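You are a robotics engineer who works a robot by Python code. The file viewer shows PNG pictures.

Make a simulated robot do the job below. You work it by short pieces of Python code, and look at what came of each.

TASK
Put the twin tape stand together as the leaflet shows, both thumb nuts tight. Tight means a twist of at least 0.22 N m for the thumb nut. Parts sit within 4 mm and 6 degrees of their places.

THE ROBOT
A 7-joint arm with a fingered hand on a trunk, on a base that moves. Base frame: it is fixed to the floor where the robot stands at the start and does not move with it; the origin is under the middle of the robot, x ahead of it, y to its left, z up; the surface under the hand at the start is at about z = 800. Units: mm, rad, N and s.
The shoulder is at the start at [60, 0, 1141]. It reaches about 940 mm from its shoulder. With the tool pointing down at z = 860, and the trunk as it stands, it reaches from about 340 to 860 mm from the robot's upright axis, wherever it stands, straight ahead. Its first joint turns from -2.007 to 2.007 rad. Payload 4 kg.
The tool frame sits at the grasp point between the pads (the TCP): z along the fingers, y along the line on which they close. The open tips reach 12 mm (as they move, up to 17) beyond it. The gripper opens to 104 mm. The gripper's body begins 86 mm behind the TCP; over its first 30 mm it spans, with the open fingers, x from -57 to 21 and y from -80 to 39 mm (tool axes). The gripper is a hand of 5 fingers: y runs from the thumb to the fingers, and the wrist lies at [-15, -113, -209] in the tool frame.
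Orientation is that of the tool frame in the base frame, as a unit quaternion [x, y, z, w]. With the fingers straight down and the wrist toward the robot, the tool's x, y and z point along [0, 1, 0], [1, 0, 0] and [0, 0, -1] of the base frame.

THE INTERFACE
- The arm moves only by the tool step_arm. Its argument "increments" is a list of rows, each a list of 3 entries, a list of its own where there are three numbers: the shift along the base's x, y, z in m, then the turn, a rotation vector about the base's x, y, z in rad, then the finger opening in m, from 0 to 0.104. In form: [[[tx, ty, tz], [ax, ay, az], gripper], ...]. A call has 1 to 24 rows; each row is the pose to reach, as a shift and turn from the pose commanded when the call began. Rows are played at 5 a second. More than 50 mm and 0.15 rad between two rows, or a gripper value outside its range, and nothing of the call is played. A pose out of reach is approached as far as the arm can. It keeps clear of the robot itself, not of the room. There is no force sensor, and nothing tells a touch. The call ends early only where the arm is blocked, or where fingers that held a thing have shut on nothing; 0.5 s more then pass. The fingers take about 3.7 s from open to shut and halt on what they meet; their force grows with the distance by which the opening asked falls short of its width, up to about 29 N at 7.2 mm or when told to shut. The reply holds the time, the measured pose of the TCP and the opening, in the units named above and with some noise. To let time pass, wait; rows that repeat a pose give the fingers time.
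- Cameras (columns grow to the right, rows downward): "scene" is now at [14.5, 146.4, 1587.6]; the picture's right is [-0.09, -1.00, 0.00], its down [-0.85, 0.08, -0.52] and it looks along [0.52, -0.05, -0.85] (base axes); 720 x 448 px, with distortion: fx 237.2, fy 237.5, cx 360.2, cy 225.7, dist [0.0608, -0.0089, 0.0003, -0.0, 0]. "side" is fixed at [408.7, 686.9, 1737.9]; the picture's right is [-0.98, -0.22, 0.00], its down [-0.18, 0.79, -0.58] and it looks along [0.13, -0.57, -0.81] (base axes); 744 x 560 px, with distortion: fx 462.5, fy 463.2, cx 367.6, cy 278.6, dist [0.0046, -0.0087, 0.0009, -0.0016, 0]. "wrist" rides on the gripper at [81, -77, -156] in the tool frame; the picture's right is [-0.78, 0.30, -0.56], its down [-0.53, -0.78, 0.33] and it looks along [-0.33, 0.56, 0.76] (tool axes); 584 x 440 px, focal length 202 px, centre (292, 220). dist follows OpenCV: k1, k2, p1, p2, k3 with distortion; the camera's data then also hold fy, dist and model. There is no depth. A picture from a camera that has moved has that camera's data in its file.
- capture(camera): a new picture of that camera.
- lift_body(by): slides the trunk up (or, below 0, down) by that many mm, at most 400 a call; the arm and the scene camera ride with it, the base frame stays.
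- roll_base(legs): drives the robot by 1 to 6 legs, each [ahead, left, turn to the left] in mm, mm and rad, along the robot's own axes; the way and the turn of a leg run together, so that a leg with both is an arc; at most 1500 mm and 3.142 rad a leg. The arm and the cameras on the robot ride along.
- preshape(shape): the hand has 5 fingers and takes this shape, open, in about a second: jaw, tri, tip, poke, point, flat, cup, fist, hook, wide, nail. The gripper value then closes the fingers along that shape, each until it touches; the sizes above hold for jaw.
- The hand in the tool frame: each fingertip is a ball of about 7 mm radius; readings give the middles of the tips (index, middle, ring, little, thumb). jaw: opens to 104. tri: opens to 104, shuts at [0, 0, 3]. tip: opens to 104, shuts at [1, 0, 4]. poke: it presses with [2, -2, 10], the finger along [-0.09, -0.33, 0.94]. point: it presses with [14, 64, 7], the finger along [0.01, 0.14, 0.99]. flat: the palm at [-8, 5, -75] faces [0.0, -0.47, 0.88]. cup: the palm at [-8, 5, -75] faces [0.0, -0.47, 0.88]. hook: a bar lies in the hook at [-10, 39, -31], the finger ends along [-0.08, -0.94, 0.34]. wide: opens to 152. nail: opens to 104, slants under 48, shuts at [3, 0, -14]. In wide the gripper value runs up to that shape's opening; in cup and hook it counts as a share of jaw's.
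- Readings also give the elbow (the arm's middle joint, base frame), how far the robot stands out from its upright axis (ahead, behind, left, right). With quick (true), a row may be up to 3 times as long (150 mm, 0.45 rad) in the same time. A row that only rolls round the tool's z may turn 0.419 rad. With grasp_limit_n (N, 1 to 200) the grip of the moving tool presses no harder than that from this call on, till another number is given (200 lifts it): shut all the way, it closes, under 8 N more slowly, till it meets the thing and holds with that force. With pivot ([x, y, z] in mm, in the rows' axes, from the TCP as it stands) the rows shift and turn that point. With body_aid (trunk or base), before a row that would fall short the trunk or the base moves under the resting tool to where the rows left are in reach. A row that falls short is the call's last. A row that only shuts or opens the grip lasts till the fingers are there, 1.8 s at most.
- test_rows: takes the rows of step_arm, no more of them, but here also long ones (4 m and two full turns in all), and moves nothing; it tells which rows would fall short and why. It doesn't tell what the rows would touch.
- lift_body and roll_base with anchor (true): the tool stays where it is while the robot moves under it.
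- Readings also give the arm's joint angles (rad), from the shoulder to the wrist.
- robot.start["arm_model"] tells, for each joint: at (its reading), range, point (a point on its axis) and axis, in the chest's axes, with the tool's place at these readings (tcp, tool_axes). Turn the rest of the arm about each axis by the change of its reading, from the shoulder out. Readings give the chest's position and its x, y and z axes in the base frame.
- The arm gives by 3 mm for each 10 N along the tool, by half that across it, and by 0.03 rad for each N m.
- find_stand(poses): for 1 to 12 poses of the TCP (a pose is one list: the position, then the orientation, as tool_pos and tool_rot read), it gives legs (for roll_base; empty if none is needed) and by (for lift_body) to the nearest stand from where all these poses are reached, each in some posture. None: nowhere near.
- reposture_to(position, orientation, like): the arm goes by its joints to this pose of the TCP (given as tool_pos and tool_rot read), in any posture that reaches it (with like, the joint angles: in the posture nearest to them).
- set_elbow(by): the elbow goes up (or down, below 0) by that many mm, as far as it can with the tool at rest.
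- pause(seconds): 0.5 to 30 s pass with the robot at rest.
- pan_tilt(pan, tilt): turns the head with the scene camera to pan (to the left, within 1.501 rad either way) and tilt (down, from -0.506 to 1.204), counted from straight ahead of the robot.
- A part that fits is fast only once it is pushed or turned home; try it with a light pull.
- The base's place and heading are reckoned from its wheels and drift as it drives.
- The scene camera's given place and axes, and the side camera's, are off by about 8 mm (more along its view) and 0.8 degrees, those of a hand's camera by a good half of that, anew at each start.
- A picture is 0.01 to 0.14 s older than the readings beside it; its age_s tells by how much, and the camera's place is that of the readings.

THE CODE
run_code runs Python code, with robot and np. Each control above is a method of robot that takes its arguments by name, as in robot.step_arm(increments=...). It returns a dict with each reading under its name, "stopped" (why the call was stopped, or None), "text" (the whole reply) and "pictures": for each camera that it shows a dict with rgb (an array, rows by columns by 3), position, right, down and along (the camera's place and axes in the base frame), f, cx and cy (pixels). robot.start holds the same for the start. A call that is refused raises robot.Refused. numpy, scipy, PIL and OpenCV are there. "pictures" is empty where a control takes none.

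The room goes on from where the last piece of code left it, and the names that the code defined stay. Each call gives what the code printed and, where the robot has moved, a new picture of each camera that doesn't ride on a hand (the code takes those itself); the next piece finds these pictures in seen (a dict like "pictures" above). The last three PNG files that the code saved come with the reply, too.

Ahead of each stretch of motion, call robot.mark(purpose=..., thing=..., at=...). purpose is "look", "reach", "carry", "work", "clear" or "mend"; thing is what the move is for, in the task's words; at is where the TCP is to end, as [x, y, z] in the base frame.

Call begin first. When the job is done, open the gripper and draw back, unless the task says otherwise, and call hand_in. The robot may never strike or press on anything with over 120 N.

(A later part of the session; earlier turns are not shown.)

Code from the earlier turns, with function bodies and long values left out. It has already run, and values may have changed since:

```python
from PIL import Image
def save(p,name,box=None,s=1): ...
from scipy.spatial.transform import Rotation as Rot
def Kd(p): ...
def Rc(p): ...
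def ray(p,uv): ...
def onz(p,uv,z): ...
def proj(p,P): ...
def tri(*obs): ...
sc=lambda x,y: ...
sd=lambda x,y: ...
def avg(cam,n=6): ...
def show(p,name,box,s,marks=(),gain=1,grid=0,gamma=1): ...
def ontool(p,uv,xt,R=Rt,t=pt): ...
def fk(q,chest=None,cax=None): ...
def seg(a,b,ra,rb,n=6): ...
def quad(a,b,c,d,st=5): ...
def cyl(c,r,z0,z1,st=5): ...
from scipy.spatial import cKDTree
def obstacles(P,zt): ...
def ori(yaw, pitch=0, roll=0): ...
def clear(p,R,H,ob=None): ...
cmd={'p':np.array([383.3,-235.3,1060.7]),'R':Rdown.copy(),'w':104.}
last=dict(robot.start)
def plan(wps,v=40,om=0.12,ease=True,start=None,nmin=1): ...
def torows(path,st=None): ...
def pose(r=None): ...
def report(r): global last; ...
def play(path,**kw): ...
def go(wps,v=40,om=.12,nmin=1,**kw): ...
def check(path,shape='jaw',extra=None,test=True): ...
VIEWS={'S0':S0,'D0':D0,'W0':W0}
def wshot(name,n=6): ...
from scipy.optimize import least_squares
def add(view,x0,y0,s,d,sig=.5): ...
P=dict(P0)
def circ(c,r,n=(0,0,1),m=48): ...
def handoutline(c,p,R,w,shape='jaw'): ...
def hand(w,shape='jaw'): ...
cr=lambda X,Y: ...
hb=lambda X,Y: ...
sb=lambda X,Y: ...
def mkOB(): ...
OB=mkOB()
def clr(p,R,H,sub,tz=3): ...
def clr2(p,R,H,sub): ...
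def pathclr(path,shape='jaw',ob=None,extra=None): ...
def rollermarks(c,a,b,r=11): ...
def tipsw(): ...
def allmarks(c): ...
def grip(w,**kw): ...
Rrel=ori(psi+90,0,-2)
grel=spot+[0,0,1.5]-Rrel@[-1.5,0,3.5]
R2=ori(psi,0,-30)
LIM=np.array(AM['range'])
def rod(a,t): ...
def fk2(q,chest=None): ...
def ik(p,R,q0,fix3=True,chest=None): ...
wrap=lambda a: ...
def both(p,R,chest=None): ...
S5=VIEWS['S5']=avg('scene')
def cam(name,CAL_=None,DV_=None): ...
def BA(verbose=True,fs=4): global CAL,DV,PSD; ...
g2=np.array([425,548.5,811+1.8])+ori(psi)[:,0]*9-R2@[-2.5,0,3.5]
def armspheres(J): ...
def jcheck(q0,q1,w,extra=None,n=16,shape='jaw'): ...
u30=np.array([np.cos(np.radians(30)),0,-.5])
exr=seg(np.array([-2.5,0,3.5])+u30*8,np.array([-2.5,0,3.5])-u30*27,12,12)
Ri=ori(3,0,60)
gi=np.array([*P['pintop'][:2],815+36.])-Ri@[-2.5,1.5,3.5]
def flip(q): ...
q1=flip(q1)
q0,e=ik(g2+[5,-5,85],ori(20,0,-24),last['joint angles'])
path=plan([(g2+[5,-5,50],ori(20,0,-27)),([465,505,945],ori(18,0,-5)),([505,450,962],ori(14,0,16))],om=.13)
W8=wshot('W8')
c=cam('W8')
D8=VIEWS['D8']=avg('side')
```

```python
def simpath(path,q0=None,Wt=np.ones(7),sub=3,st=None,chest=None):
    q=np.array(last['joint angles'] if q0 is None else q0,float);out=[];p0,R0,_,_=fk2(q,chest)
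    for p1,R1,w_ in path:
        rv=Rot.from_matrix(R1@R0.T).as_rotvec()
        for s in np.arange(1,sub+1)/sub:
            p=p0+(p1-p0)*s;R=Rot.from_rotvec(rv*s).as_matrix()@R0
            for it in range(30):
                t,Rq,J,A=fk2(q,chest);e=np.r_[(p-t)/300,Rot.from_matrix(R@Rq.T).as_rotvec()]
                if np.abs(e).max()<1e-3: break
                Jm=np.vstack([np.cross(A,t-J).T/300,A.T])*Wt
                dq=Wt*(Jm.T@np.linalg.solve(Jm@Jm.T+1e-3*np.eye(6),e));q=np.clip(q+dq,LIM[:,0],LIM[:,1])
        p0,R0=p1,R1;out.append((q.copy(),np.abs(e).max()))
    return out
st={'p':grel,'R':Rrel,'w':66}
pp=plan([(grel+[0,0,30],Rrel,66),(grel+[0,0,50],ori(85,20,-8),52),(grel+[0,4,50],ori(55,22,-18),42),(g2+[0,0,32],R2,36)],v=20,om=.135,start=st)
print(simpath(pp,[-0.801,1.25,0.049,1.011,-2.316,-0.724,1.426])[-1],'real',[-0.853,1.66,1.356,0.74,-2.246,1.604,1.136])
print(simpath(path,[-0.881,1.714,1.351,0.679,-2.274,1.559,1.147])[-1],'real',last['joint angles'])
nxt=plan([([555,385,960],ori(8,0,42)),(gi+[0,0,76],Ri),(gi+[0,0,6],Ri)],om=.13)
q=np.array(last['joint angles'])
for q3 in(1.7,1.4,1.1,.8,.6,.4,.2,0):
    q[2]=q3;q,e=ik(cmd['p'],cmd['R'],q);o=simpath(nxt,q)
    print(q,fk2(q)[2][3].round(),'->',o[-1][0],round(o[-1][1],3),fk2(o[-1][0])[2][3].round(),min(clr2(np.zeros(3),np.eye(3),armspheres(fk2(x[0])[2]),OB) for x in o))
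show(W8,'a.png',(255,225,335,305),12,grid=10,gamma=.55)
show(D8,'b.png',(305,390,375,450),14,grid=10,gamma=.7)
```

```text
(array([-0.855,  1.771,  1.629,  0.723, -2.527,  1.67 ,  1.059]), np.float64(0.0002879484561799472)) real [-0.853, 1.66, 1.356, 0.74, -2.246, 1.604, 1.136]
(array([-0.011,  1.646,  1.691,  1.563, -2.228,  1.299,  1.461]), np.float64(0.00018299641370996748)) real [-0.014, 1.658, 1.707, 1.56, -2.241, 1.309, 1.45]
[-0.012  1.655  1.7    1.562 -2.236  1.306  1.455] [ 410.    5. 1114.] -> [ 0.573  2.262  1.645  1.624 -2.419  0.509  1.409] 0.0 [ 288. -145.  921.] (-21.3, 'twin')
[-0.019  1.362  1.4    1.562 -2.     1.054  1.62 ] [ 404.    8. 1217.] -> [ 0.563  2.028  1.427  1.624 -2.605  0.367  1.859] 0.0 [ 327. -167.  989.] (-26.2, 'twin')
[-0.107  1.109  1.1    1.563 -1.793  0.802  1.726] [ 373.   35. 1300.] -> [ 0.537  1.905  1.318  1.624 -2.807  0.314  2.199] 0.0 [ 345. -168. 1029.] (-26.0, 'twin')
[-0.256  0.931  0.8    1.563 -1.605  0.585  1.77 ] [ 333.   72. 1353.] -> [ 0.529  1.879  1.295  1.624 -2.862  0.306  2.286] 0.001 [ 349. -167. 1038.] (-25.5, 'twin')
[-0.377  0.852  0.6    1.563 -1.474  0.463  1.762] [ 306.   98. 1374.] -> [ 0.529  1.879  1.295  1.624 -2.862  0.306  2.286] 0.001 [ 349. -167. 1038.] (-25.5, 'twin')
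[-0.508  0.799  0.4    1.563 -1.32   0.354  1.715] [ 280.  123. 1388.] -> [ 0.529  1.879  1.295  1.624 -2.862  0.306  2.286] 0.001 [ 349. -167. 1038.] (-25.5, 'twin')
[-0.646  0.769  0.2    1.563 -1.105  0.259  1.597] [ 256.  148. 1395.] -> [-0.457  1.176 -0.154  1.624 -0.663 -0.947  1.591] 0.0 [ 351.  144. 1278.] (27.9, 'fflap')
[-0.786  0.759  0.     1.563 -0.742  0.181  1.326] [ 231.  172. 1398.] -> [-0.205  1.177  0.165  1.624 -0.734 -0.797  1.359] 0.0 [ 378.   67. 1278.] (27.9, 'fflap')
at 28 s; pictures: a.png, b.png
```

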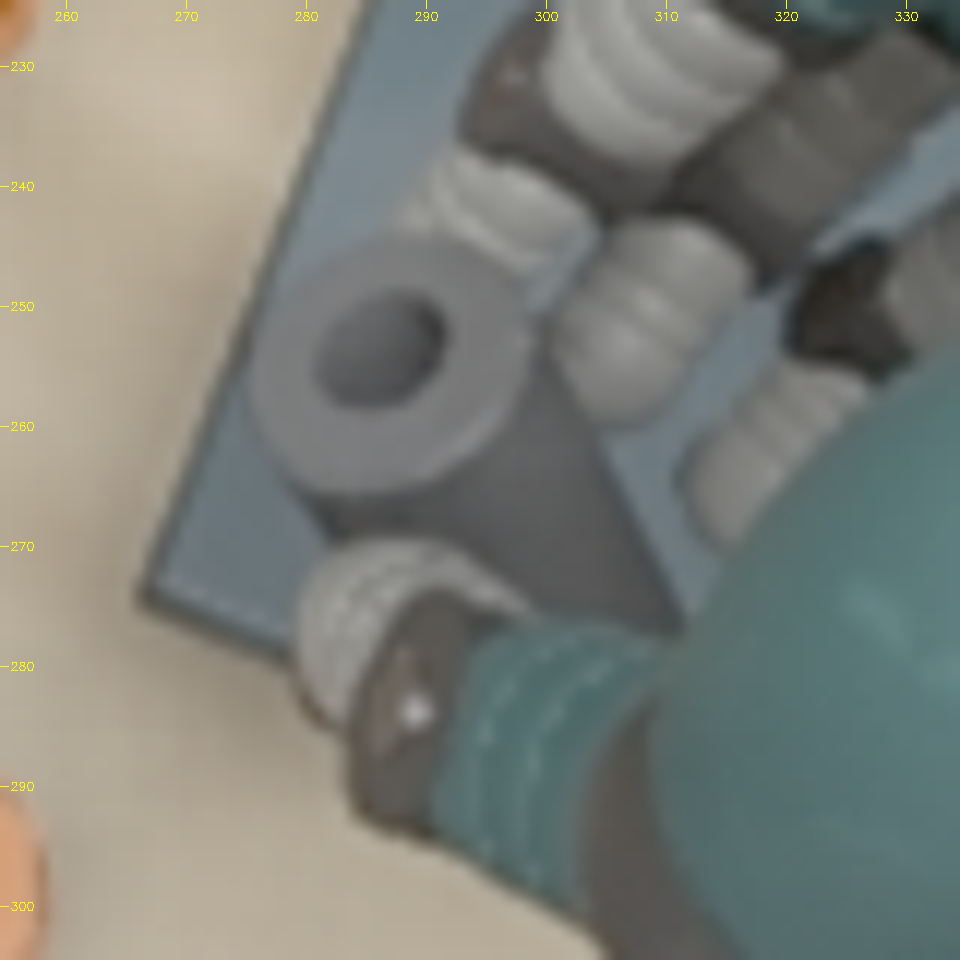

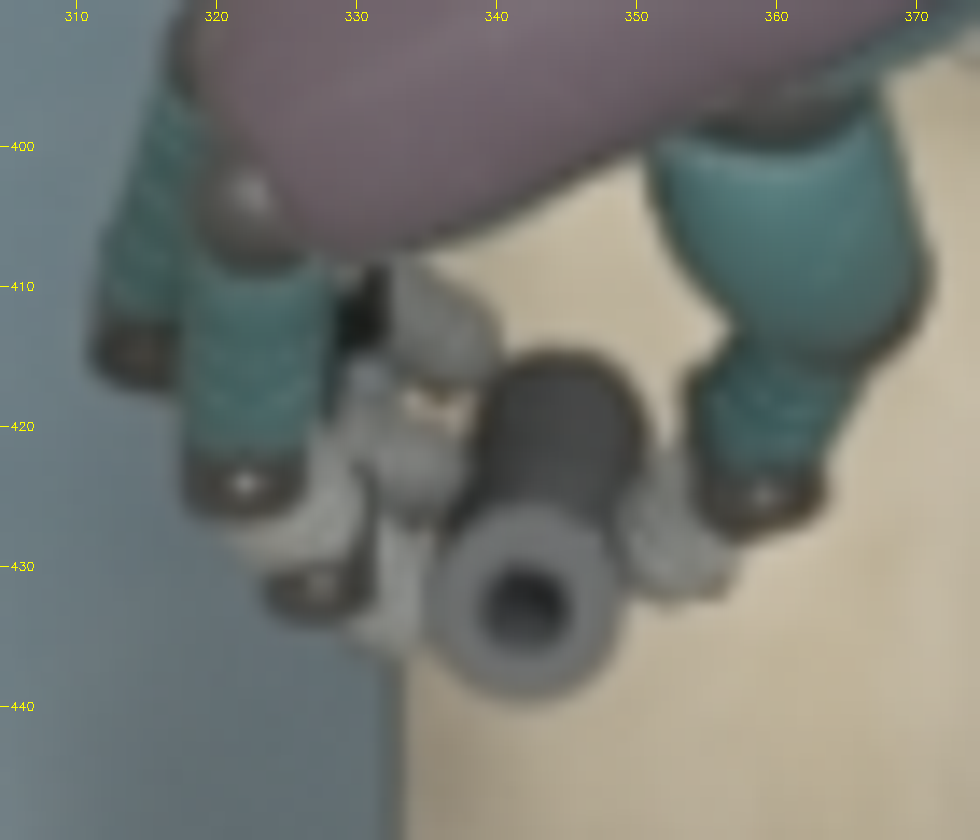

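```python
def px(x0,y0,s,L): return [(x0+(X+.5)/s-.5,y0+(Y+.5)/s-.5) for X,Y in L]
def d_circ(c,ctr,r,n,uvs):
    q=proj(c,circ(ctr,r,n,360));q0=proj(c,ctr)[0];out=[]
    for uv in uvs:
        i=np.argmin(np.linalg.norm(q-uv,axis=1));t=q[(i+1)%360]-q[i-1];nn=np.array([t[1],-t[0]])/np.linalg.norm(t);nn*=np.sign(nn@(q[i]-q0));out.append(nn@(uv-q[i]))
    return np.array(out)
def d_sil(c,a,n,r,uvs):
    out=[]
    for uv in uvs:
        o,v=ray(c,uv);m=np.cross(v,n);m/=np.linalg.norm(m);out.append((abs(m@(a-o))-r)*c['f']/np.linalg.norm(a-o))
    return np.array(out)
cw=cam('W8');cd=cam('D8');tp,tR=cw['tp'],cw['tR']
def unp(x): n=np.array([np.cos(x[3])*np.cos(x[4]),np.sin(x[4]),-np.sin(x[3])*np.cos(x[4])]);return x[:3],n
def res(x):
    t,n=unp(x);T=tp+tR@t;N=tR@n;Td=T+x[5:8];r_=x[8];L=x[9]
    return np.r_[(proj(cw,T)[0]-px(255,225,12,[(381,350)])[0])/.3,(proj(cd,Td)[0]-px(305,390,14,[(525,607)])[0])/.2,
      d_circ(cw,T,r_,N,px(255,225,12,[(247,385),(360,492),(532,325),(420,233),(292,290),(480,440)]))/.5,
      d_sil(cw,T,N,r_,px(255,225,12,[(555,372),(620,490),(680,606),(322,528)]))/.3,
      d_circ(cd,Td-L*N,r_,N,px(305,390,14,[(560,349),(622,375),(648,435),(497,372)]))/.3,d_circ(cd,Td,r_,N,px(305,390,14,[(525,703),(622,600),(425,600)]))/.3,x[5:8]/.6,(L-54)/.7]
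s=least_squares(res,[13,1,-6,.52,0,0,0,0,11,54]);rt,rn=unp(s.x);print(s.x,np.degrees(s.x[3:5]),s.fun,np.sqrt(np.diag(np.linalg.inv(s.jac.T@s.jac))))
rb_=rt-54*rn;print('top',rt,'bottom',rb_)
def align(R,n,target=(0,0,1)):
    v=R@n;a=np.cross(v,target);return Rot.from_rotvec(a/np.linalg.norm(a)*np.arctan2(np.linalg.norm(a),v@np.array(target))).as_matrix()@R
for yw in(-2,1,4,7):
    Ri=align(ori(yw,0,60),rn);gi=np.array([*P['pintop'][:2],815.5])-Ri@rb_
    print(yw,gi,[clr2(gi+[0,0,dz],Ri,hand(30),OB) for dz in(0,5,10,20,72)])
Ri=align(ori(2,0,60),rn);gi=np.array([*P['pintop'][:2],815.5])-Ri@rb_
q1,e=ik(gi+[0,0,85],Ri,q1);print(q1)
jcheck(np.array(last['joint angles']),q1,22,exr,n=11)
```

```text
[12.951  2.47  -3.646  0.607  0.035 -0.504  0.676 -0.262 11.546 53.941] [34.782  2.001] [ 0.688  1.254 -0.23  -0.391 -0.427  0.878  0.994 -0.133 -0.522  0.949 -1.154  0.099  0.371 -0.59  -0.108  0.236  0.098 -0.462  0.226 -0.     0.394 -0.84
  1.127 -0.436 -0.084] [0.674 0.653 1.325 0.008 0.007 0.509 0.41  0.575 0.145 0.667]
top [12.951  2.47  -3.646] bottom [-31.374   0.585  27.14 ]
-2 [581.456 338.528 856.705] [(4.0, 'plate'), (5.8, 'fflap'), (7.9, 'fflap'), (13.2, 'fflap'), (29.1, 'postRtop')]
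1 [581.685 338.42  856.705] [(4.0, 'plate'), (9.0, 'plate'), (14.0, 'plate'), (16.2, 'postRtop'), (26.5, 'postRtop')]
4 [581.92  338.324 856.705] [(4.0, 'plate'), (9.0, 'plate'), (13.7, 'postRtop'), (13.7, 'postRtop'), (24.1, 'postRtop')]
7 [582.159 338.241 856.705] [(4.1, 'plate'), (9.0, 'plate'), (11.6, 'postRtop'), (11.6, 'postRtop'), (21.7, 'postRtop')]
[-0.357  0.918  0.     1.751 -0.701 -0.726  1.479]
0.0 [506. 450. 964.] elbow [ 410.    6. 1113.] (92.1, 'postLtop') (61.7, 'twin')
0.1 [451. 479. 926.] elbow [ 411.   18. 1139.] (49.8, 'hub1') (84.1, 'twin')
0.2 [403. 489. 888.] elbow [ 409.   30. 1165.] (5.7, 'hub1') (106.6, 'fflap')
0.3 [368. 485. 856.] elbow [ 406.   42. 1191.] (-2.0, 'hub1') (75.5, 'fflap')
0.4 [348. 473. 831.] elbow [ 400.   53. 1216.] (-6.9, 'hub1') (47.0, 'fflap')
0.5 [347. 459. 816.] elbow [ 392.   63. 1241.] (-11.5, 'fflap') (25.5, 'fflap')
0.6 [365. 443. 811.] elbow [ 381.   73. 1266.] (-31.0, 'fflap') (11.6, 'fflap')
0.7 [402. 426. 819.] elbow [ 369.   81. 1290.] (-17.7, 'fflap') (7.6, 'fflap')
0.8 [454. 405. 841.] elbow [ 355.   88. 1313.] (3.1, 'fflap') (15.9, 'fflap')
0.9 [517. 377. 881.] elbow [ 339.   94. 1335.] (30.6, 'fflap') (35.2, 'fflap')
1.0 [582. 338. 942.] elbow [ 322.   98. 1356.] (33.7, 'postRtop') (72.4, 'fflap')
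at 28 s; pictures: none, as the robot has not moved
```

```python
def armclr(o): return min(clr2(np.zeros(3),np.eye(3),armspheres(fk2(x[0])[2]),OB) for x in o)
q=np.array(last['joint angles'])
for q3 in(1.7,1.4,1.1,.8,.5,.3):
    q[2]=q3;q,e=ik(cmd['p'],cmd['R'],q)
    if q3==1.4: continue
    for pi,yw in((0,8),(10,8),(18,8),(26,8)):
        nxt=plan([([545,410,965],ori(yw+4,pi,28)),(gi+[0,0,74],Ri),(gi+[0,0,6],Ri)],om=.13);o=simpath(nxt,q)
        print(q3,fk2(q)[2][3].round(),pi,'->',o[-1][0],round(o[-1][1],3),fk2(o[-1][0])[2][3].round(),armclr(o))
```

```text
1.7 [ 410.    5. 1114.] 0 -> [ 0.561  2.25   1.652  1.66  -2.531  0.594  1.463] 0.0 [ 292. -144.  924.] (-19.5, 'twin')
1.7 [ 410.    5. 1114.] 10 -> [ 0.565  2.188  1.593  1.66  -2.553  0.559  1.557] 0.0 [ 302. -152.  941.] (-17.8, 'twin')
1.7 [ 410.    5. 1114.] 18 -> [ 0.565  2.129  1.539  1.66  -2.582  0.527  1.653] 0.0 [ 312. -158.  958.] (-18.7, 'twin')
1.7 [ 410.    5. 1114.] 26 -> [ 0.553  2.007  1.433  1.66  -2.666  0.466  1.876] 0.0 [ 331. -165.  996.] (-23.3, 'twin')
1.1 [ 373.   35. 1300.] 0 -> [ 0.521  1.859  1.306  1.661 -2.828  0.407  2.208] 0.0 [ 352. -166. 1044.] (-21.8, 'twin')
1.1 [ 373.   35. 1300.] 10 -> [ 0.513  1.833  1.283  1.66  -2.862  0.4    2.272] 0.001 [ 356. -165. 1053.] (-20.9, 'twin')
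1.1 [ 373.   35. 1300.] 18 -> [ 0.513  1.833  1.283  1.66  -2.862  0.4    2.272] 0.001 [ 356. -165. 1053.] (-20.9, 'twin')
1.1 [ 373.   35. 1300.] 26 -> [ 0.513  1.833  1.283  1.66  -2.862  0.4    2.272] 0.001 [ 356. -165. 1053.] (-20.9, 'twin')
0.8 [ 333.   72. 1353.] 0 -> [ 0.513  1.833  1.283  1.66  -2.862  0.4    2.272] 0.001 [ 356. -165. 1053.] (-20.9, 'twin')
0.8 [ 333.   72. 1353.] 10 -> [ 0.513  1.833  1.283  1.66  -2.862  0.4    2.272] 0.001 [ 356. -165. 1053.] (-20.9, 'twin')
0.8 [ 333.   72. 1353.] 18 -> [ 0.513  1.833  1.283  1.66  -2.862  0.4    2.272] 0.001 [ 356. -165. 1053.] (-20.9, 'twin')
0.8 [ 333.   72. 1353.] 26 -> [ 0.513  1.833  1.283  1.66  -2.862  0.4    2.272] 0.001 [ 356. -165. 1053.] (-20.9, 'twin')
0.5 [ 293.  111. 1382.] 0 -> [ 0.513  1.833  1.283  1.66  -2.862  0.4    2.272] 0.001 [ 356. -165. 1053.] (-20.9, 'twin')
0.5 [ 293.  111. 1382.] 10 -> [ 0.513  1.833  1.283  1.66  -2.862  0.4    2.272] 0.001 [ 356. -165. 1053.] (-20.9, 'twin')
0.5 [ 293.  111. 1382.] 18 -> [ 0.513  1.833  1.283  1.66  -2.862  0.4    2.272] 0.001 [ 356. -165. 1053.] (-20.9, 'twin')
0.5 [ 293.  111. 1382.] 26 -> [ 0.513  1.833  1.283  1.66  -2.862  0.4    2.272] 0.001 [ 356. -165. 1053.] (-20.9, 'twin')
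0.3 [ 268.  135. 1392.] 0 -> [-0.49   1.137 -0.168  1.661 -0.601 -0.89   1.506] 0.0 [ 341.  151. 1291.] (20.2, 'fflap')
0.3 [ 268.  135. 1392.] 10 -> [ 0.513  1.833  1.283  1.66  -2.862  0.4    2.272] 0.001 [ 356. -165. 1053.] (-20.9, 'twin')
0.3 [ 268.  135. 1392.] 18 -> [ 0.513  1.833  1.283  1.66  -2.862  0.4    2.272] 0.001 [ 356. -165. 1053.] (-20.9, 'twin')
0.3 [ 268.  135. 1392.] 26 -> [ 0.513  1.833  1.283  1.66  -2.862  0.4    2.272] 0.001 [ 356. -165. 1053.] (-20.9, 'twin')
at 28 s; pictures: none, as the robot has not moved
```

```python
q=np.array(last['joint angles'])
for q3 in(1.7,1.4,1.1,.8,.5,.3):
    q[2]=q3;q,e=ik(cmd['p'],cmd['R'],q)
    if q3==1.4: continue
    for pi,yw in((-8,8),(-16,8),(-24,8),(-32,8)):
        nxt=plan([([540,410,965],ori(yw+4,pi,28)),(gi+[0,0,74],Ri),(gi+[0,0,6],Ri)],om=.13);o=simpath(nxt,q)
        print(q3,fk2(q)[2][3].round(),pi,'->',o[-1][0],round(o[-1][1],3),fk2(o[-1][0])[2][3].round(),armclr(o))
for q3 in(.5,.3,.1):
    q[2]=q3;q,e=ik(cmd['p'],cmd['R'],q);print(q);jcheck(q,q1,22,exr,n=7)
```

```text
1.7 [ 410.    5. 1114.] -8 -> [ 0.557  2.284  1.686  1.66  -2.522  0.614  1.414] 0.0 [ 286. -139.  915.] (-20.8, 'twin')
1.7 [ 410.    5. 1114.] -16 -> [ 0.553  2.31   1.713  1.66  -2.516  0.629  1.378] 0.0 [ 282. -135.  908.] (-21.9, 'twin')
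1.7 [ 410.    5. 1114.] -24 -> [ 0.549  2.329  1.733  1.66  -2.513  0.64   1.352] 0.0 [ 278. -131.  903.] (-22.6, 'twin')
1.7 [ 410.    5. 1114.] -32 -> [ 0.545  2.343  1.749  1.66  -2.511  0.649  1.332] 0.0 [ 276. -129.  900.] (-23.7, 'twin')
1.1 [ 373.   35. 1300.] -8 -> [ 0.531  1.896  1.338  1.66  -2.781  0.42   2.118] 0.0 [ 347. -167. 1032.] (-23.0, 'twin')
1.1 [ 373.   35. 1300.] -16 -> [ 0.535  1.913  1.352  1.66  -2.76   0.427  2.077] 0.0 [ 345. -167. 1026.] (-23.1, 'twin')
1.1 [ 373.   35. 1300.] -24 -> [ 0.537  1.922  1.36   1.66  -2.751  0.43   2.058] 0.0 [ 344. -167. 1023.] (-23.4, 'twin')
1.1 [ 373.   35. 1300.] -32 -> [ 0.538  1.925  1.362  1.66  -2.747  0.431  2.051] 0.0 [ 343. -167. 1022.] (-23.5, 'twin')
0.8 [ 333.   72. 1353.] -8 -> [ 0.513  1.833  1.283  1.66  -2.862  0.4    2.272] 0.001 [ 356. -165. 1053.] (-20.9, 'twin')
0.8 [ 333.   72. 1353.] -16 -> [-0.192  1.143  0.207  1.661 -0.64  -0.731  1.202] 0.0 [ 374.   62. 1289.] (20.2, 'fflap')
0.8 [ 333.   72. 1353.] -24 -> [-0.125  1.159  0.292  1.661 -0.639 -0.693  1.123] 0.0 [ 379.   41. 1284.] (20.2, 'fflap')
0.8 [ 333.   72. 1353.] -32 -> [-0.078  1.173  0.352  1.661 -0.635 -0.666  1.066] 0.0 [ 383.   26. 1279.] (20.2, 'fflap')
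0.5 [ 293.  111. 1382.] -8 -> [-0.24   1.135  0.146  1.661 -0.638 -0.758  1.254] 0.0 [ 369.   77. 1292.] (20.2, 'fflap')
0.5 [ 293.  111. 1382.] -16 -> [-0.09   1.169  0.337  1.661 -0.636 -0.673  1.08 ] 0.0 [ 382.   30. 1281.] (20.2, 'fflap')
0.5 [ 293.  111. 1382.] -24 -> [-0.014  1.198  0.436  1.661 -0.625 -0.628  0.979] 0.0 [ 387.    6. 1271.] (20.2, 'fflap')
0.5 [ 293.  111. 1382.] -32 -> [ 0.033  1.22   0.497  1.661 -0.613 -0.6    0.909] 0.0 [ 390.  -10. 1264.] (20.2, 'fflap')
0.3 [ 268.  135. 1392.] -8 -> [-0.164  1.149  0.243  1.661 -0.64  -0.715  1.169] 0.0 [ 376.   53. 1287.] (20.2, 'fflap')
0.3 [ 268.  135. 1392.] -16 -> [-0.021  1.195  0.426  1.661 -0.626 -0.632  0.989] 0.0 [ 387.    8. 1272.] (20.2, 'fflap')
0.3 [ 268.  135. 1392.] -24 -> [ 0.053  1.23   0.523  1.661 -0.607 -0.588  0.879] 0.0 [ 391.  -16. 1261.] (20.2, 'fflap')
0.3 [ 268.  135. 1392.] -32 -> [ 0.098  1.257  0.584  1.661 -0.588 -0.559  0.801] 0.0 [ 392.  -32. 1252.] (20.2, 'fflap')
[-0.441  0.822  0.5    1.563 -1.402  0.407  1.745]
0.0 [505. 450. 962.] elbow [ 293.  111. 1382.] (92.0, 'postLtop') (inf, 'rflap')
0.17 [502. 439. 939.] elbow [ 298.  109. 1378.] (76.6, 'postLtop') (inf, 'rflap')
0.33 [504. 428. 925.] elbow [ 303.  107. 1374.] (64.5, 'postLtop') (inf, 'rflap')
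0.5 [514. 414. 920.] elbow [ 308.  105. 1369.] (58.0, 'postLtop') (inf, 'rflap')
0.67 [531. 396. 921.] elbow [ 312.  103. 1365.] (56.5, 'postLtop') (91.6, 'fflap')
0.83 [555. 371. 929.] elbow [ 317.  101. 1361.] (53.4, 'postRtop') (76.6, 'fflap')
1.0 [582. 338. 942.] elbow [ 322.   98. 1356.] (33.7, 'postRtop') (72.4, 'fflap')
[-0.576  0.781  0.3    1.563 -1.223  0.305  1.668]
0.0 [505. 450. 962.] elbow [ 268.  135. 1392.] (92.0, 'postLtop') (inf, 'rflap')
0.17 [508. 439. 944.] elbow [ 277.  131. 1387.] (76.0, 'postLtop') (inf, 'rflap')
0.33 [515. 427. 933.] elbow [ 287.  125. 1381.] (63.0, 'postLtop') (inf, 'rflap')
0.5 [526. 412. 928.] elbow [ 296.  119. 1375.] (56.7, 'postLtop') (inf, 'rflap')
0.67 [542. 393. 928.] elbow [ 305.  113. 1369.] (54.0, 'postLtop') (95.7, 'fflap')
0.83 [561. 369. 933.] elbow [ 313.  106. 1363.] (50.1, 'postRtop') (79.4, 'fflap')
1.0 [582. 338. 942.] elbow [ 322.   98. 1356.] (33.7, 'postRtop') (72.4, 'fflap')
[-0.716  0.761  0.1    1.563 -0.951  0.217  1.49 ]
0.0 [505. 450. 962.] elbow [ 243.  160. 1397.] (92.0, 'postLtop') (inf, 'rflap')
0.17 [516. 438. 948.] elbow [ 258.  152. 1391.] (73.8, 'postLtop') (inf, 'rflap')
0.33 [528. 425. 939.] elbow [ 272.  144. 1384.] (59.7, 'postLtop') (inf, 'rflap')
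0.5 [541. 408. 934.] elbow [ 285.  134. 1377.] (51.9, 'postLtop') (inf, 'rflap')
0.67 [554. 389. 933.] elbow [ 298.  123. 1371.] (50.2, 'postLtop') (97.6, 'fflap')
0.83 [568. 366. 936.] elbow [ 310.  111. 1363.] (46.4, 'postRtop') (80.7, 'fflap')
1.0 [582. 338. 942.] elbow [ 322.   98. 1356.] (33.7, 'postRtop') (72.4, 'fflap')
at 28 s; pictures: none, as the robot has not moved
```

```python
r=robot.set_elbow(by=268);report(r)
Ri=align(ori(4,0,60),rn);gi=np.array([*P['pintop'][:2],815.5])-Ri@rb_
q1,e=ik(gi+[0,0,74],Ri,q1)
def jmin(q0,q1,w,extra=None,n=14):
    out=[]
    for s in np.linspace(0,1,n):
        p,R,J,_=fk2(q0*(1-s)+q1*s);H=hand(w) if extra is None else np.vstack([hand(w),extra]);out+=[clr2(p,R,H,OB),clr2(np.zeros(3),np.eye(3),armspheres(J),OB)]
    return min(out)
OB['pin']=cKDTree(cyl(P['pintop'],4,815,876,2))
m=jmin(np.array(last['joint angles']),q1,22,exr);print(m)
def repost(p,R,like):
    r=robot.reposture_to(position=[float(x) for x in p],orientation=Rot.from_matrix(R).as_quat().tolist(),like=[float(x) for x in like]);cmd['p']=np.array(p,float);cmd['R']=R;report(r);return r
if last['joint angles'][2]<.7 and m[0]>8:
    repost(gi+[0,0,74],Ri,q1)
    W9=wshot('W9');c=cam('W9');D9=VIEWS['D9']=avg('side');cd=cam('D9');S9=VIEWS['S9']=avg('scene');cs=cam('S9')
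    p_,R_=pose();T=p_+R_@rt;B=p_+R_@rb_;print(T,B,P['pintop'])
    show(W9,'a.png',(200,180,380,360),5,[allmarks(c)]+rollermarks(c,T,B,11.3),grid=10,gamma=.6)
    show(D9,'b.png',(290,335,360,405),14,[allmarks(cd)]+rollermarks(cd,T,B,11.3),grid=10,gamma=.7)
    show(S9,'c.png',(260,160,330,230),12,[allmarks(cs)]+rollermarks(cs,T,B,11.3),grid=10,gamma=.7)
```

```text
t 29.7 pos [506.8 450.6 961.5] err [ 1.8  0.6 -0.5] roterr [-0.    -0.001 -0.001] w 20.2 stopped None 
  q [-0.009, 1.614, 1.653, 1.559, -2.206, 1.267, 1.485] elbow [410.9, 0.7, 1131.0] chest [1.5, 1.1, 1146.1]
(-25.8, 'fflap')
at 30 s; pictures: scene, side
```

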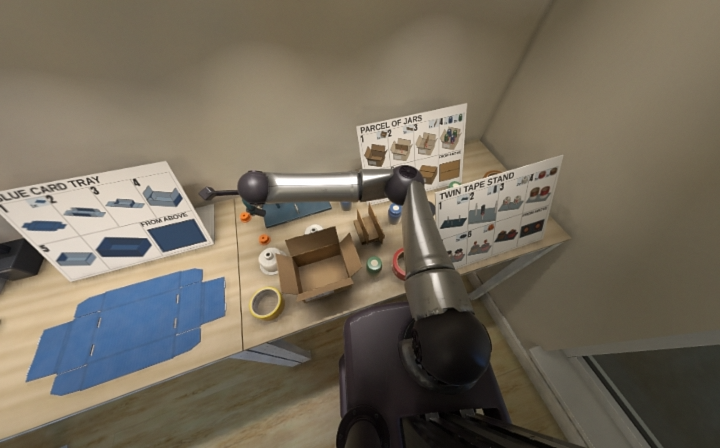

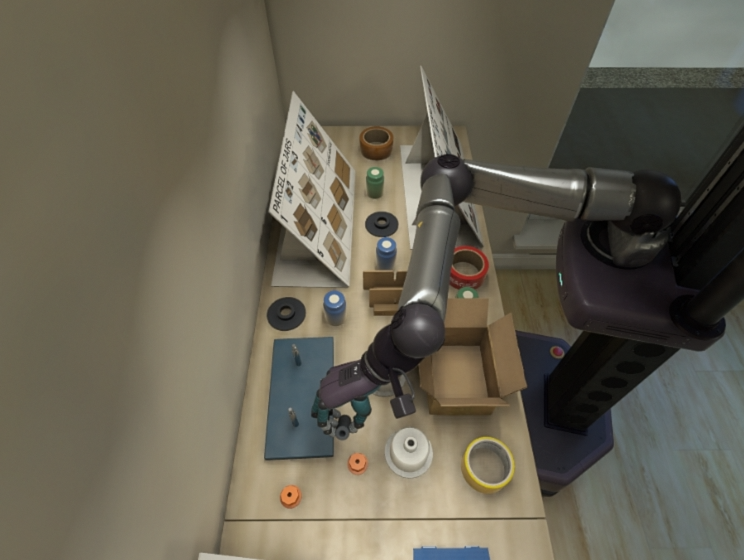

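```python
print(r['text'])
q=np.array(last['joint angles']);qa=q.copy()
for q3 in(1.4,1.1,.8,.6,.4):
    qa[2]=q3;qa,e=ik(cmd['p'],cmd['R'],qa)
print(qa);jcheck(q,qa,22,exr,n=9)
```

```text
t: 29.7
tool_pos: [506.8, 450.6, 961.5]
tool_rot: [0.61, 0.78, 0.086, -0.109]
width: 20.2
shape: jaw
fingertips: [[6.0, 17.8, 3.4], [-11.3, 17.1, 3.4], [-27.6, 11.8, 1.0], [-43.3, 14.3, -12.1], [1.1, -14.8, 1.8]]
joint angles: [-0.009, 1.614, 1.653, 1.559, -2.206, 1.267, 1.485]
elbow: [410.9, 0.7, 1131.0]
trunk travel left (down, up): [-721.0, 269.0]
robot x, y, heading: [-1.7, -1.5, -0.004]
stands out: [568.0, 276.0, 473.0, 276.0]
chest position: [1.5, 1.1, 1146.1]
chest axes: [[1.0, 0.0, -0.0019], [0.0, 1.0, -0.0015], [0.0019, 0.0015, 1.0]]
head pan, tilt: [-0.089, 1.023]
[-0.508  0.805  0.4    1.561 -1.333  0.353  1.726]
0.0 [506. 451. 964.] elbow [ 410.    4. 1131.] (92.1, 'postLtop') (68.6, 'twin')
0.12 [470. 472. 939.] elbow [ 409.   26. 1167.] (69.9, 'hub1') (inf, 'rflap')
0.25 [445. 480. 916.] elbow [ 403.   47. 1202.] (40.3, 'hub1') (inf, 'rflap')
0.38 [430. 480. 897.] elbow [ 392.   67. 1237.] (19.2, 'hub1') (inf, 'rflap')
0.5 [428. 474. 887.] elbow [ 377.   85. 1270.] (8.5, 'hub1') (inf, 'rflap')
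0.62 [436. 467. 887.] elbow [ 358.  100. 1303.] (10.8, 'hub1') (inf, 'rflap')
0.75 [453. 460. 898.] elbow [ 335.  112. 1333.] (28.2, 'hub1') (inf, 'rflap')
0.88 [477. 454. 923.] elbow [ 309.  120. 1362.] (60.2, 'hub1') (inf, 'rflap')
1.0 [505. 450. 962.] elbow [ 281.  124. 1389.] (92.0, 'postLtop') (inf, 'rflap')
at 30 s; pictures: none, as the robot has not moved
```

```python
def jpath(q0,q1,n=12): return np.array([fk2(q0*(1-s)+q1*s)[0] for s in np.linspace(0,1,n)])
q=np.array(last['joint angles']);res=[]
for f3 in(0,.2,.4):
    qf=q1.copy();qf[2]=f3;qf,e=ik(gi+[0,0,76],Ri,qf)
    for ro in(16,28,40):
        for pm in([520,430,985],[545,400,985]):
            qa=q.copy()
            for q3 in(1.3,1.0,.85,.7):
                qa[2]=q3;Rm=ori(12,0,ro);qa,e=ik(np.array(pm,float),Rm,qa)
                A_=jpath(q,qa);B_=jpath(qa,qf);L=sum(np.linalg.norm(np.diff(X,axis=0),axis=1).sum() for X in(A_,B_))
                res.append((round(L),round(A_[0,2]-A_[:,2].min()),round(B_[-1,2]-B_[:,2].min()),f3,ro,pm,q3,qa.copy(),qf))
res.sort(key=lambda r:r[0]+2*r[1]+5*r[2])
for r_ in res[:8]: print(r_[:8],jmin(q,r_[7],22,exr),jmin(r_[7],r_[8],22,exr))
```

```text
(236, 0, 4, 0.4, 28, [545, 400, 985], 1.0, array([ 0.071,  1.004,  1.   ,  1.638, -1.759,  0.453,  1.816])) (68.6, 'twin') (13.8, 'pin')
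(243, 9, 0, 0.4, 28, [545, 400, 985], 0.85, array([-0.01 ,  0.916,  0.85 ,  1.638, -1.697,  0.344,  1.86 ])) (68.6, 'twin') (13.8, 'pin')
(265, 0, 0, 0.4, 40, [545, 400, 985], 0.85, array([ 0.072,  0.962,  0.85 ,  1.685, -2.321,  0.176,  2.522])) (68.6, 'twin') (13.8, 'pin')
(254, 0, 4, 0.4, 40, [545, 400, 985], 1.0, array([ 0.156,  1.056,  1.   ,  1.685, -2.113,  0.271,  2.201])) (68.6, 'twin') (13.8, 'pin')
(260, 7, 1, 0.4, 28, [520, 430, 985], 0.85, array([-0.089,  0.911,  0.85 ,  1.648, -1.765,  0.397,  1.986])) (68.6, 'twin') (13.8, 'pin')
(249, 0, 7, 0.4, 28, [520, 430, 985], 1.0, array([-0.007,  0.999,  1.   ,  1.648, -1.818,  0.505,  1.93 ])) (68.6, 'twin') (13.8, 'pin')
(276, 0, 4, 0.4, 40, [520, 430, 985], 0.85, array([-0.005,  0.953,  0.85 ,  1.704, -2.349,  0.246,  2.606])) (68.6, 'twin') (13.8, 'pin')
(249, 5, 9, 0.4, 16, [545, 400, 985], 1.0, array([-0.026,  0.986,  1.   ,  1.571, -1.629,  0.669,  1.623])) (68.6, 'twin') (13.8, 'pin')
at 30 s; pictures: none, as the robot has not moved
```

```python
r_=res[0];qa,qf=r_[7],r_[8]
print(qf,armclr(simpath(plan([(gi+[0,0,5],Ri)],start={'p':gi+[0,0,76],'R':Ri,'w':13},v=15),qf)))
repost([545,400,985],ori(12,0,28),qa)
m=jmin(np.array(last['joint angles']),qf,22,exr);print(m)
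if m[0]>8:
    repost(gi+[0,0,76],Ri,qf)
    W9=wshot('W9');c=cam('W9');D9=VIEWS['D9']=avg('side');cd=cam('D9');S9=VIEWS['S9']=avg('scene');cs=cam('S9')
    p_,R_=pose();T=p_+R_@rt;B=p_+R_@rb_;print(T,B,P['pintop'])
    show(W9,'a.png',(200,180,380,360),5,[allmarks(c)]+rollermarks(c,T,B,11.3),grid=10,gamma=.6)
    show(D9,'b.png',(290,335,360,405),14,[allmarks(cd)]+rollermarks(cd,T,B,11.3),grid=10,gamma=.7)
    show(S9,'c.png',(260,160,330,230),12,[allmarks(cs)]+rollermarks(cs,T,B,11.3),grid=10,gamma=.7)
```

```text
[-0.034  1.008  0.4    1.72  -0.732 -0.567  1.18 ] (27.2, 'fflap')
t 31.8 pos [544.7 400.2 983.8] err [-0.3  0.2 -1.2] roterr [-0.     0.004 -0.001] w 20.0 stopped None 
  q [0.222, 1.655, 1.696, 1.642, -2.15, 1.082, 1.468] elbow [400.3, -75.1, 1119.6] chest [2.8, 1.0, 1146.7]
(-10.2, 'hub1')
at 32 s; pictures: scene, side
```

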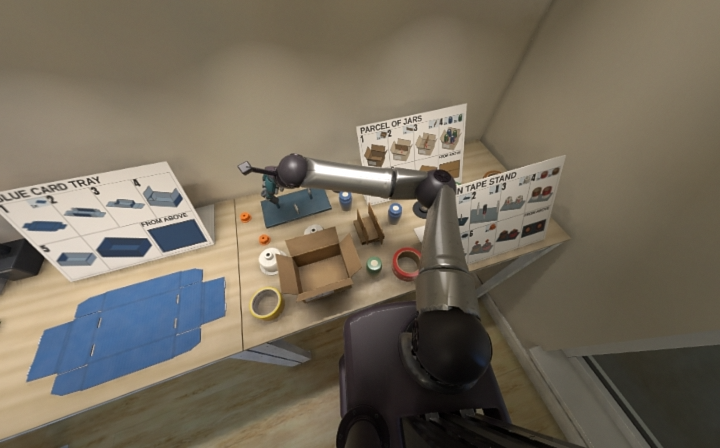

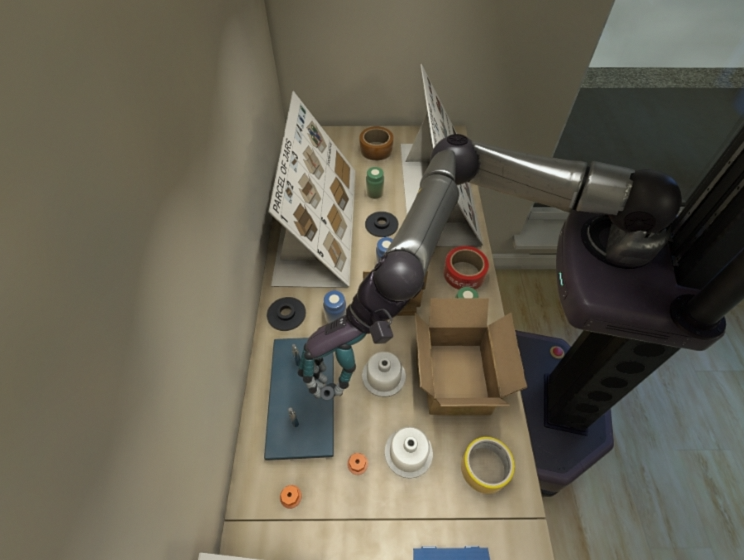

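```python
print(last['text'])
D9=VIEWS['D9']=avg('side');W9=wshot('W9');S9=VIEWS['S9']=avg('scene')
a=show(D8,None,(390,55,500,260),5,grid=10);b=show(D9,None,(390,55,500,260),5,grid=10)
Image.fromarray(np.hstack([a,b])).save('a.png')
a=show(S5,None,(400,140,580,285),4,grid=10);b=show(S9,None,(400,140,580,285),4,grid=10)
Image.fromarray(np.hstack([a,b])).save('b.png')
```

```text
t: 31.8
tool_pos: [544.7, 400.2, 983.8]
tool_rot: [0.611, 0.753, 0.151, -0.189]
width: 20.0
shape: jaw
fingertips: [[6.0, 17.8, 3.4], [-10.2, 16.1, 2.2], [-27.6, 11.8, 1.0], [-43.3, 14.3, -12.1], [2.2, -15.4, 2.8]]
joint angles: [0.222, 1.655, 1.696, 1.642, -2.15, 1.082, 1.468]
elbow: [400.3, -75.1, 1119.6]
trunk travel left (down, up): [-726.0, 264.0]
robot x, y, heading: [-1.7, -1.5, -0.004]
stands out: [606.0, 276.0, 421.0, 276.0]
chest position: [2.8, 1.0, 1146.7]
chest axes: [[1.0, 0.0001, -0.0019], [-0.0001, 1.0, -0.0012], [0.0019, 0.0012, 1.0]]
head pan, tilt: [-0.089, 1.023]
at 32 s; pictures: a.png, b.png
```

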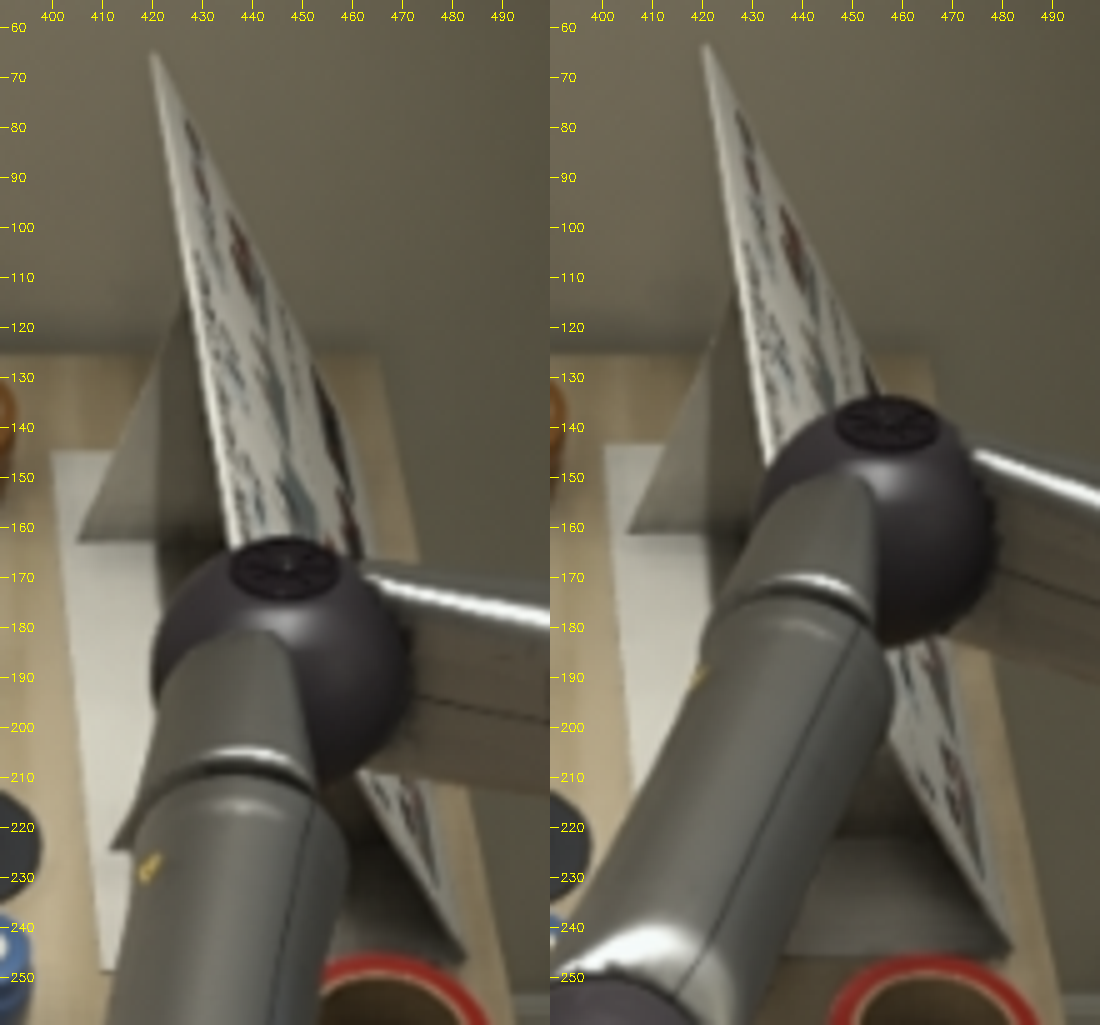

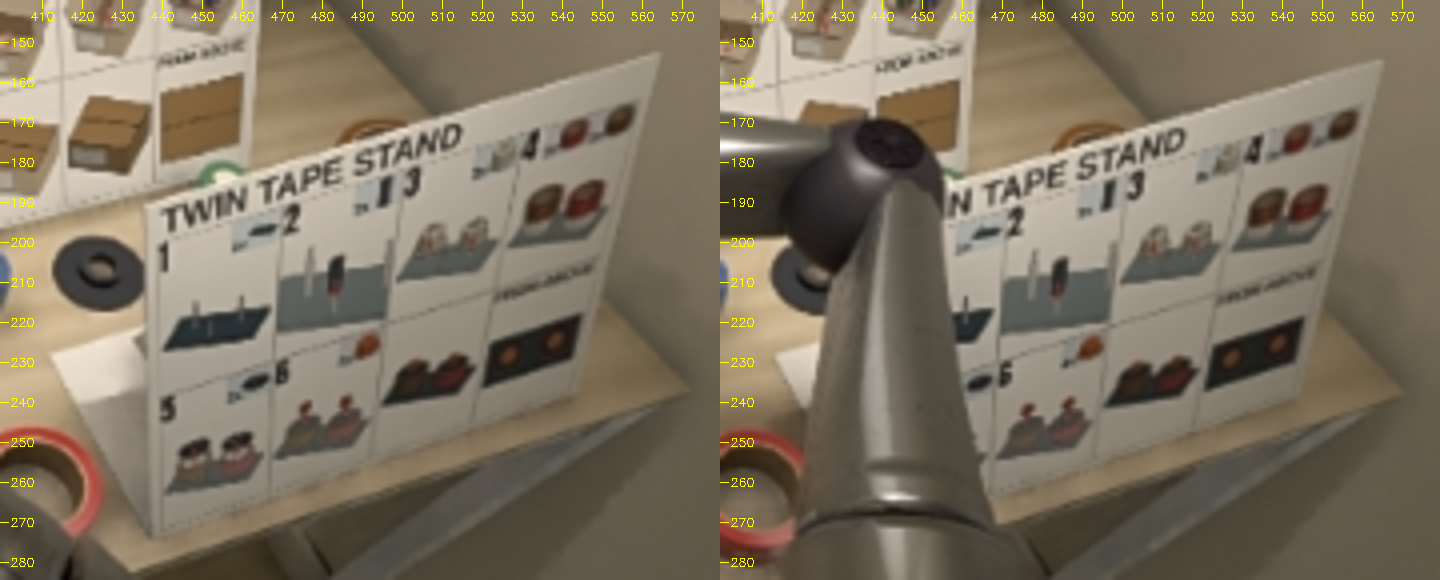

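```python
def armspheres(J): return np.vstack([seg(J[1],J[3],65,70,8),seg(J[3],J[5],62,44,10)[1:]])
OB['twin']=cKDTree(OB['twin'].data+[0,-6,0])
q=np.array(last['joint angles']);ch0=np.array(last['chest position'])
print(clr2(np.zeros(3),np.eye(3),armspheres(fk2(q)[2]),OB))
for up in(80,120,160,200,250):
    qq=q.copy()
    for u_ in np.linspace(0,up,12): qq=simpath([(cmd['p'],cmd['R'],0)],qq,sub=1,chest=ch0+[0,0,u_])[-1][0]
    ch=ch0+[0,0,up]
    nxt=plan([(gi+[0,0,76],Ri),(gi+[0,0,6],Ri)],om=.13);o=simpath(nxt,qq,chest=ch)
    print(up,qq,fk2(qq,ch)[2][3].round(),'->',o[-1][0],round(o[-1][1],3),fk2(o[-1][0],ch)[2][3].round(),min(clr2(np.zeros(3),np.eye(3),armspheres(fk2(x[0],ch)[2]),OB) for x in o))
```

```text
(-3.1, 'twin')
80 [ 0.23   1.781  1.584  1.627 -2.304  0.98   1.507] [ 395.  -77. 1154.] -> [ 0.562  2.258  1.486  1.495 -2.561  0.354  1.487] 0.0 [ 291. -143. 1005.] (7.1, 'twin')
120 [ 0.23   1.845  1.534  1.6   -2.379  0.927  1.523] [ 390.  -76. 1172.] -> [ 0.544  2.296  1.453  1.403 -2.599  0.265  1.494] 0.0 [ 286. -135. 1035.] (21.9, 'twin')
160 [ 0.228  1.909  1.489  1.558 -2.452  0.872  1.537] [ 384.  -74. 1191.] -> [ 0.512  2.334  1.432  1.295 -2.637  0.172  1.508] 0.0 [ 283. -123. 1065.] (25.1, 'rflap')
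200 [ 0.221  1.973  1.451  1.505 -2.521  0.812  1.549] [ 376.  -70. 1210.] -> [ 0.463  2.372  1.427  1.17  -2.674  0.074  1.527] 0.0 [ 280. -108. 1096.] (25.4, 'fflap')
250 [ 0.206  2.052  1.413  1.419 -2.602  0.733  1.563] [ 366.  -63. 1235.] -> [ 0.369  2.42   1.452  0.982 -2.717 -0.058  1.556] 0.0 [ 278.  -82. 1134.] (25.4, 'fflap')
at 32 s; pictures: none, as the robot has not moved
```

```python
robot.mark(purpose='mend',thing='elbow away from the leaflet',at=cmd['p'].round().tolist())
r=robot.set_elbow(by=150);report(r);print(r['text'][:200])
```

```text
t 33.0 pos [545.1 399.9 983.9] err [ 0.1 -0.1 -1.1] roterr [-0.     0.004 -0.001] w 20.1 stopped None 
  q [0.227, 1.592, 1.639, 1.642, -2.11, 1.031, 1.504] elbow [399.9, -79.2, 1137.0] chest [2.8, 0.8, 1146.3]
t: 33.0
tool_pos: [545.1, 399.9, 983.9]
tool_rot: [0.611, 0.753, 0.151, -0.189]
width: 20.1
shape: jaw
fingertips: [[6.0, 17.8, 3.4], [-11.3, 17.0, 4.2], [-27.6, 11.8, 1.0], [-43.3, 14.3, -12.1], [1.7
at 33 s; pictures: scene, side
```

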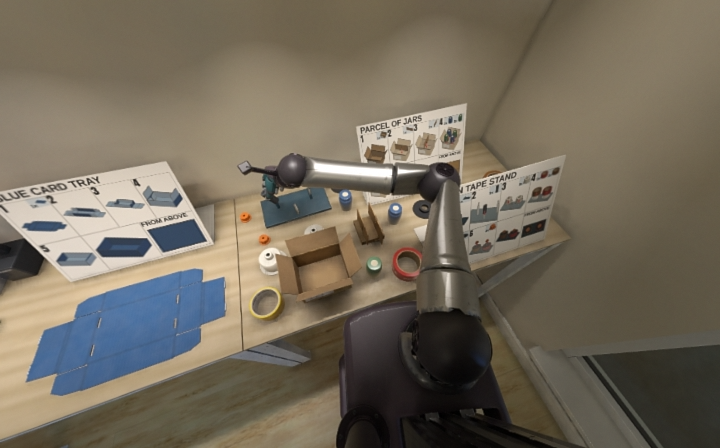

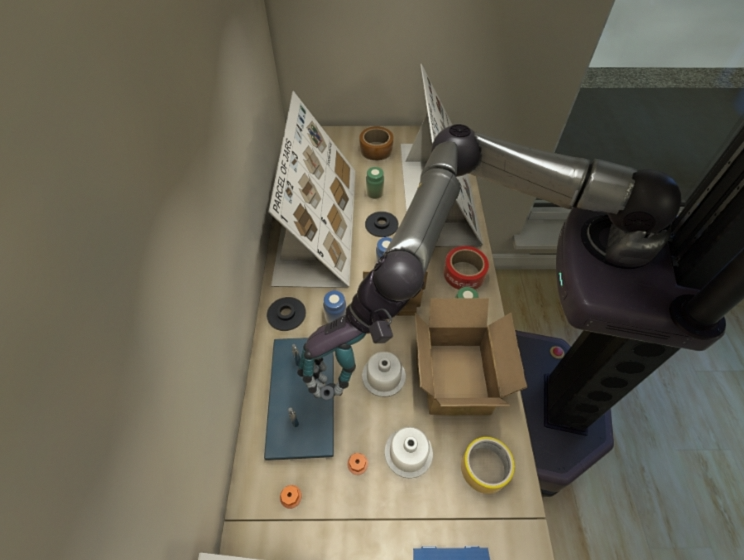

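```python
for i in range(18):
    z0=last['elbow'][2];q3=last['joint angles'][2]
    r=robot.set_elbow(by=float(min(60,max(15,1400-z0))));last=r;print(r['t'],r['elbow'],r['joint angles'],r['tool_pos'],r['chest position'],r['stopped'])
    if r['joint angles'][2]<.5 or q3-r['joint angles'][2]<.02: break
report(r)
```

```text
33.6 [399.9, -79.2, 1137.0] [0.227, 1.593, 1.639, 1.642, -2.11, 1.031, 1.504] [544.9, 400.0, 983.9] [2.8, 0.8, 1146.3] None
t 33.6 pos [544.9 400.  983.9] err [-0.1  0.  -1.1] roterr [-0.     0.004 -0.001] w 19.6 stopped None 
  q [0.227, 1.593, 1.639, 1.642, -2.11, 1.031, 1.504] elbow [399.9, -79.2, 1137.0] chest [2.8, 0.8, 1146.3]
at 34 s; pictures: scene, side
```

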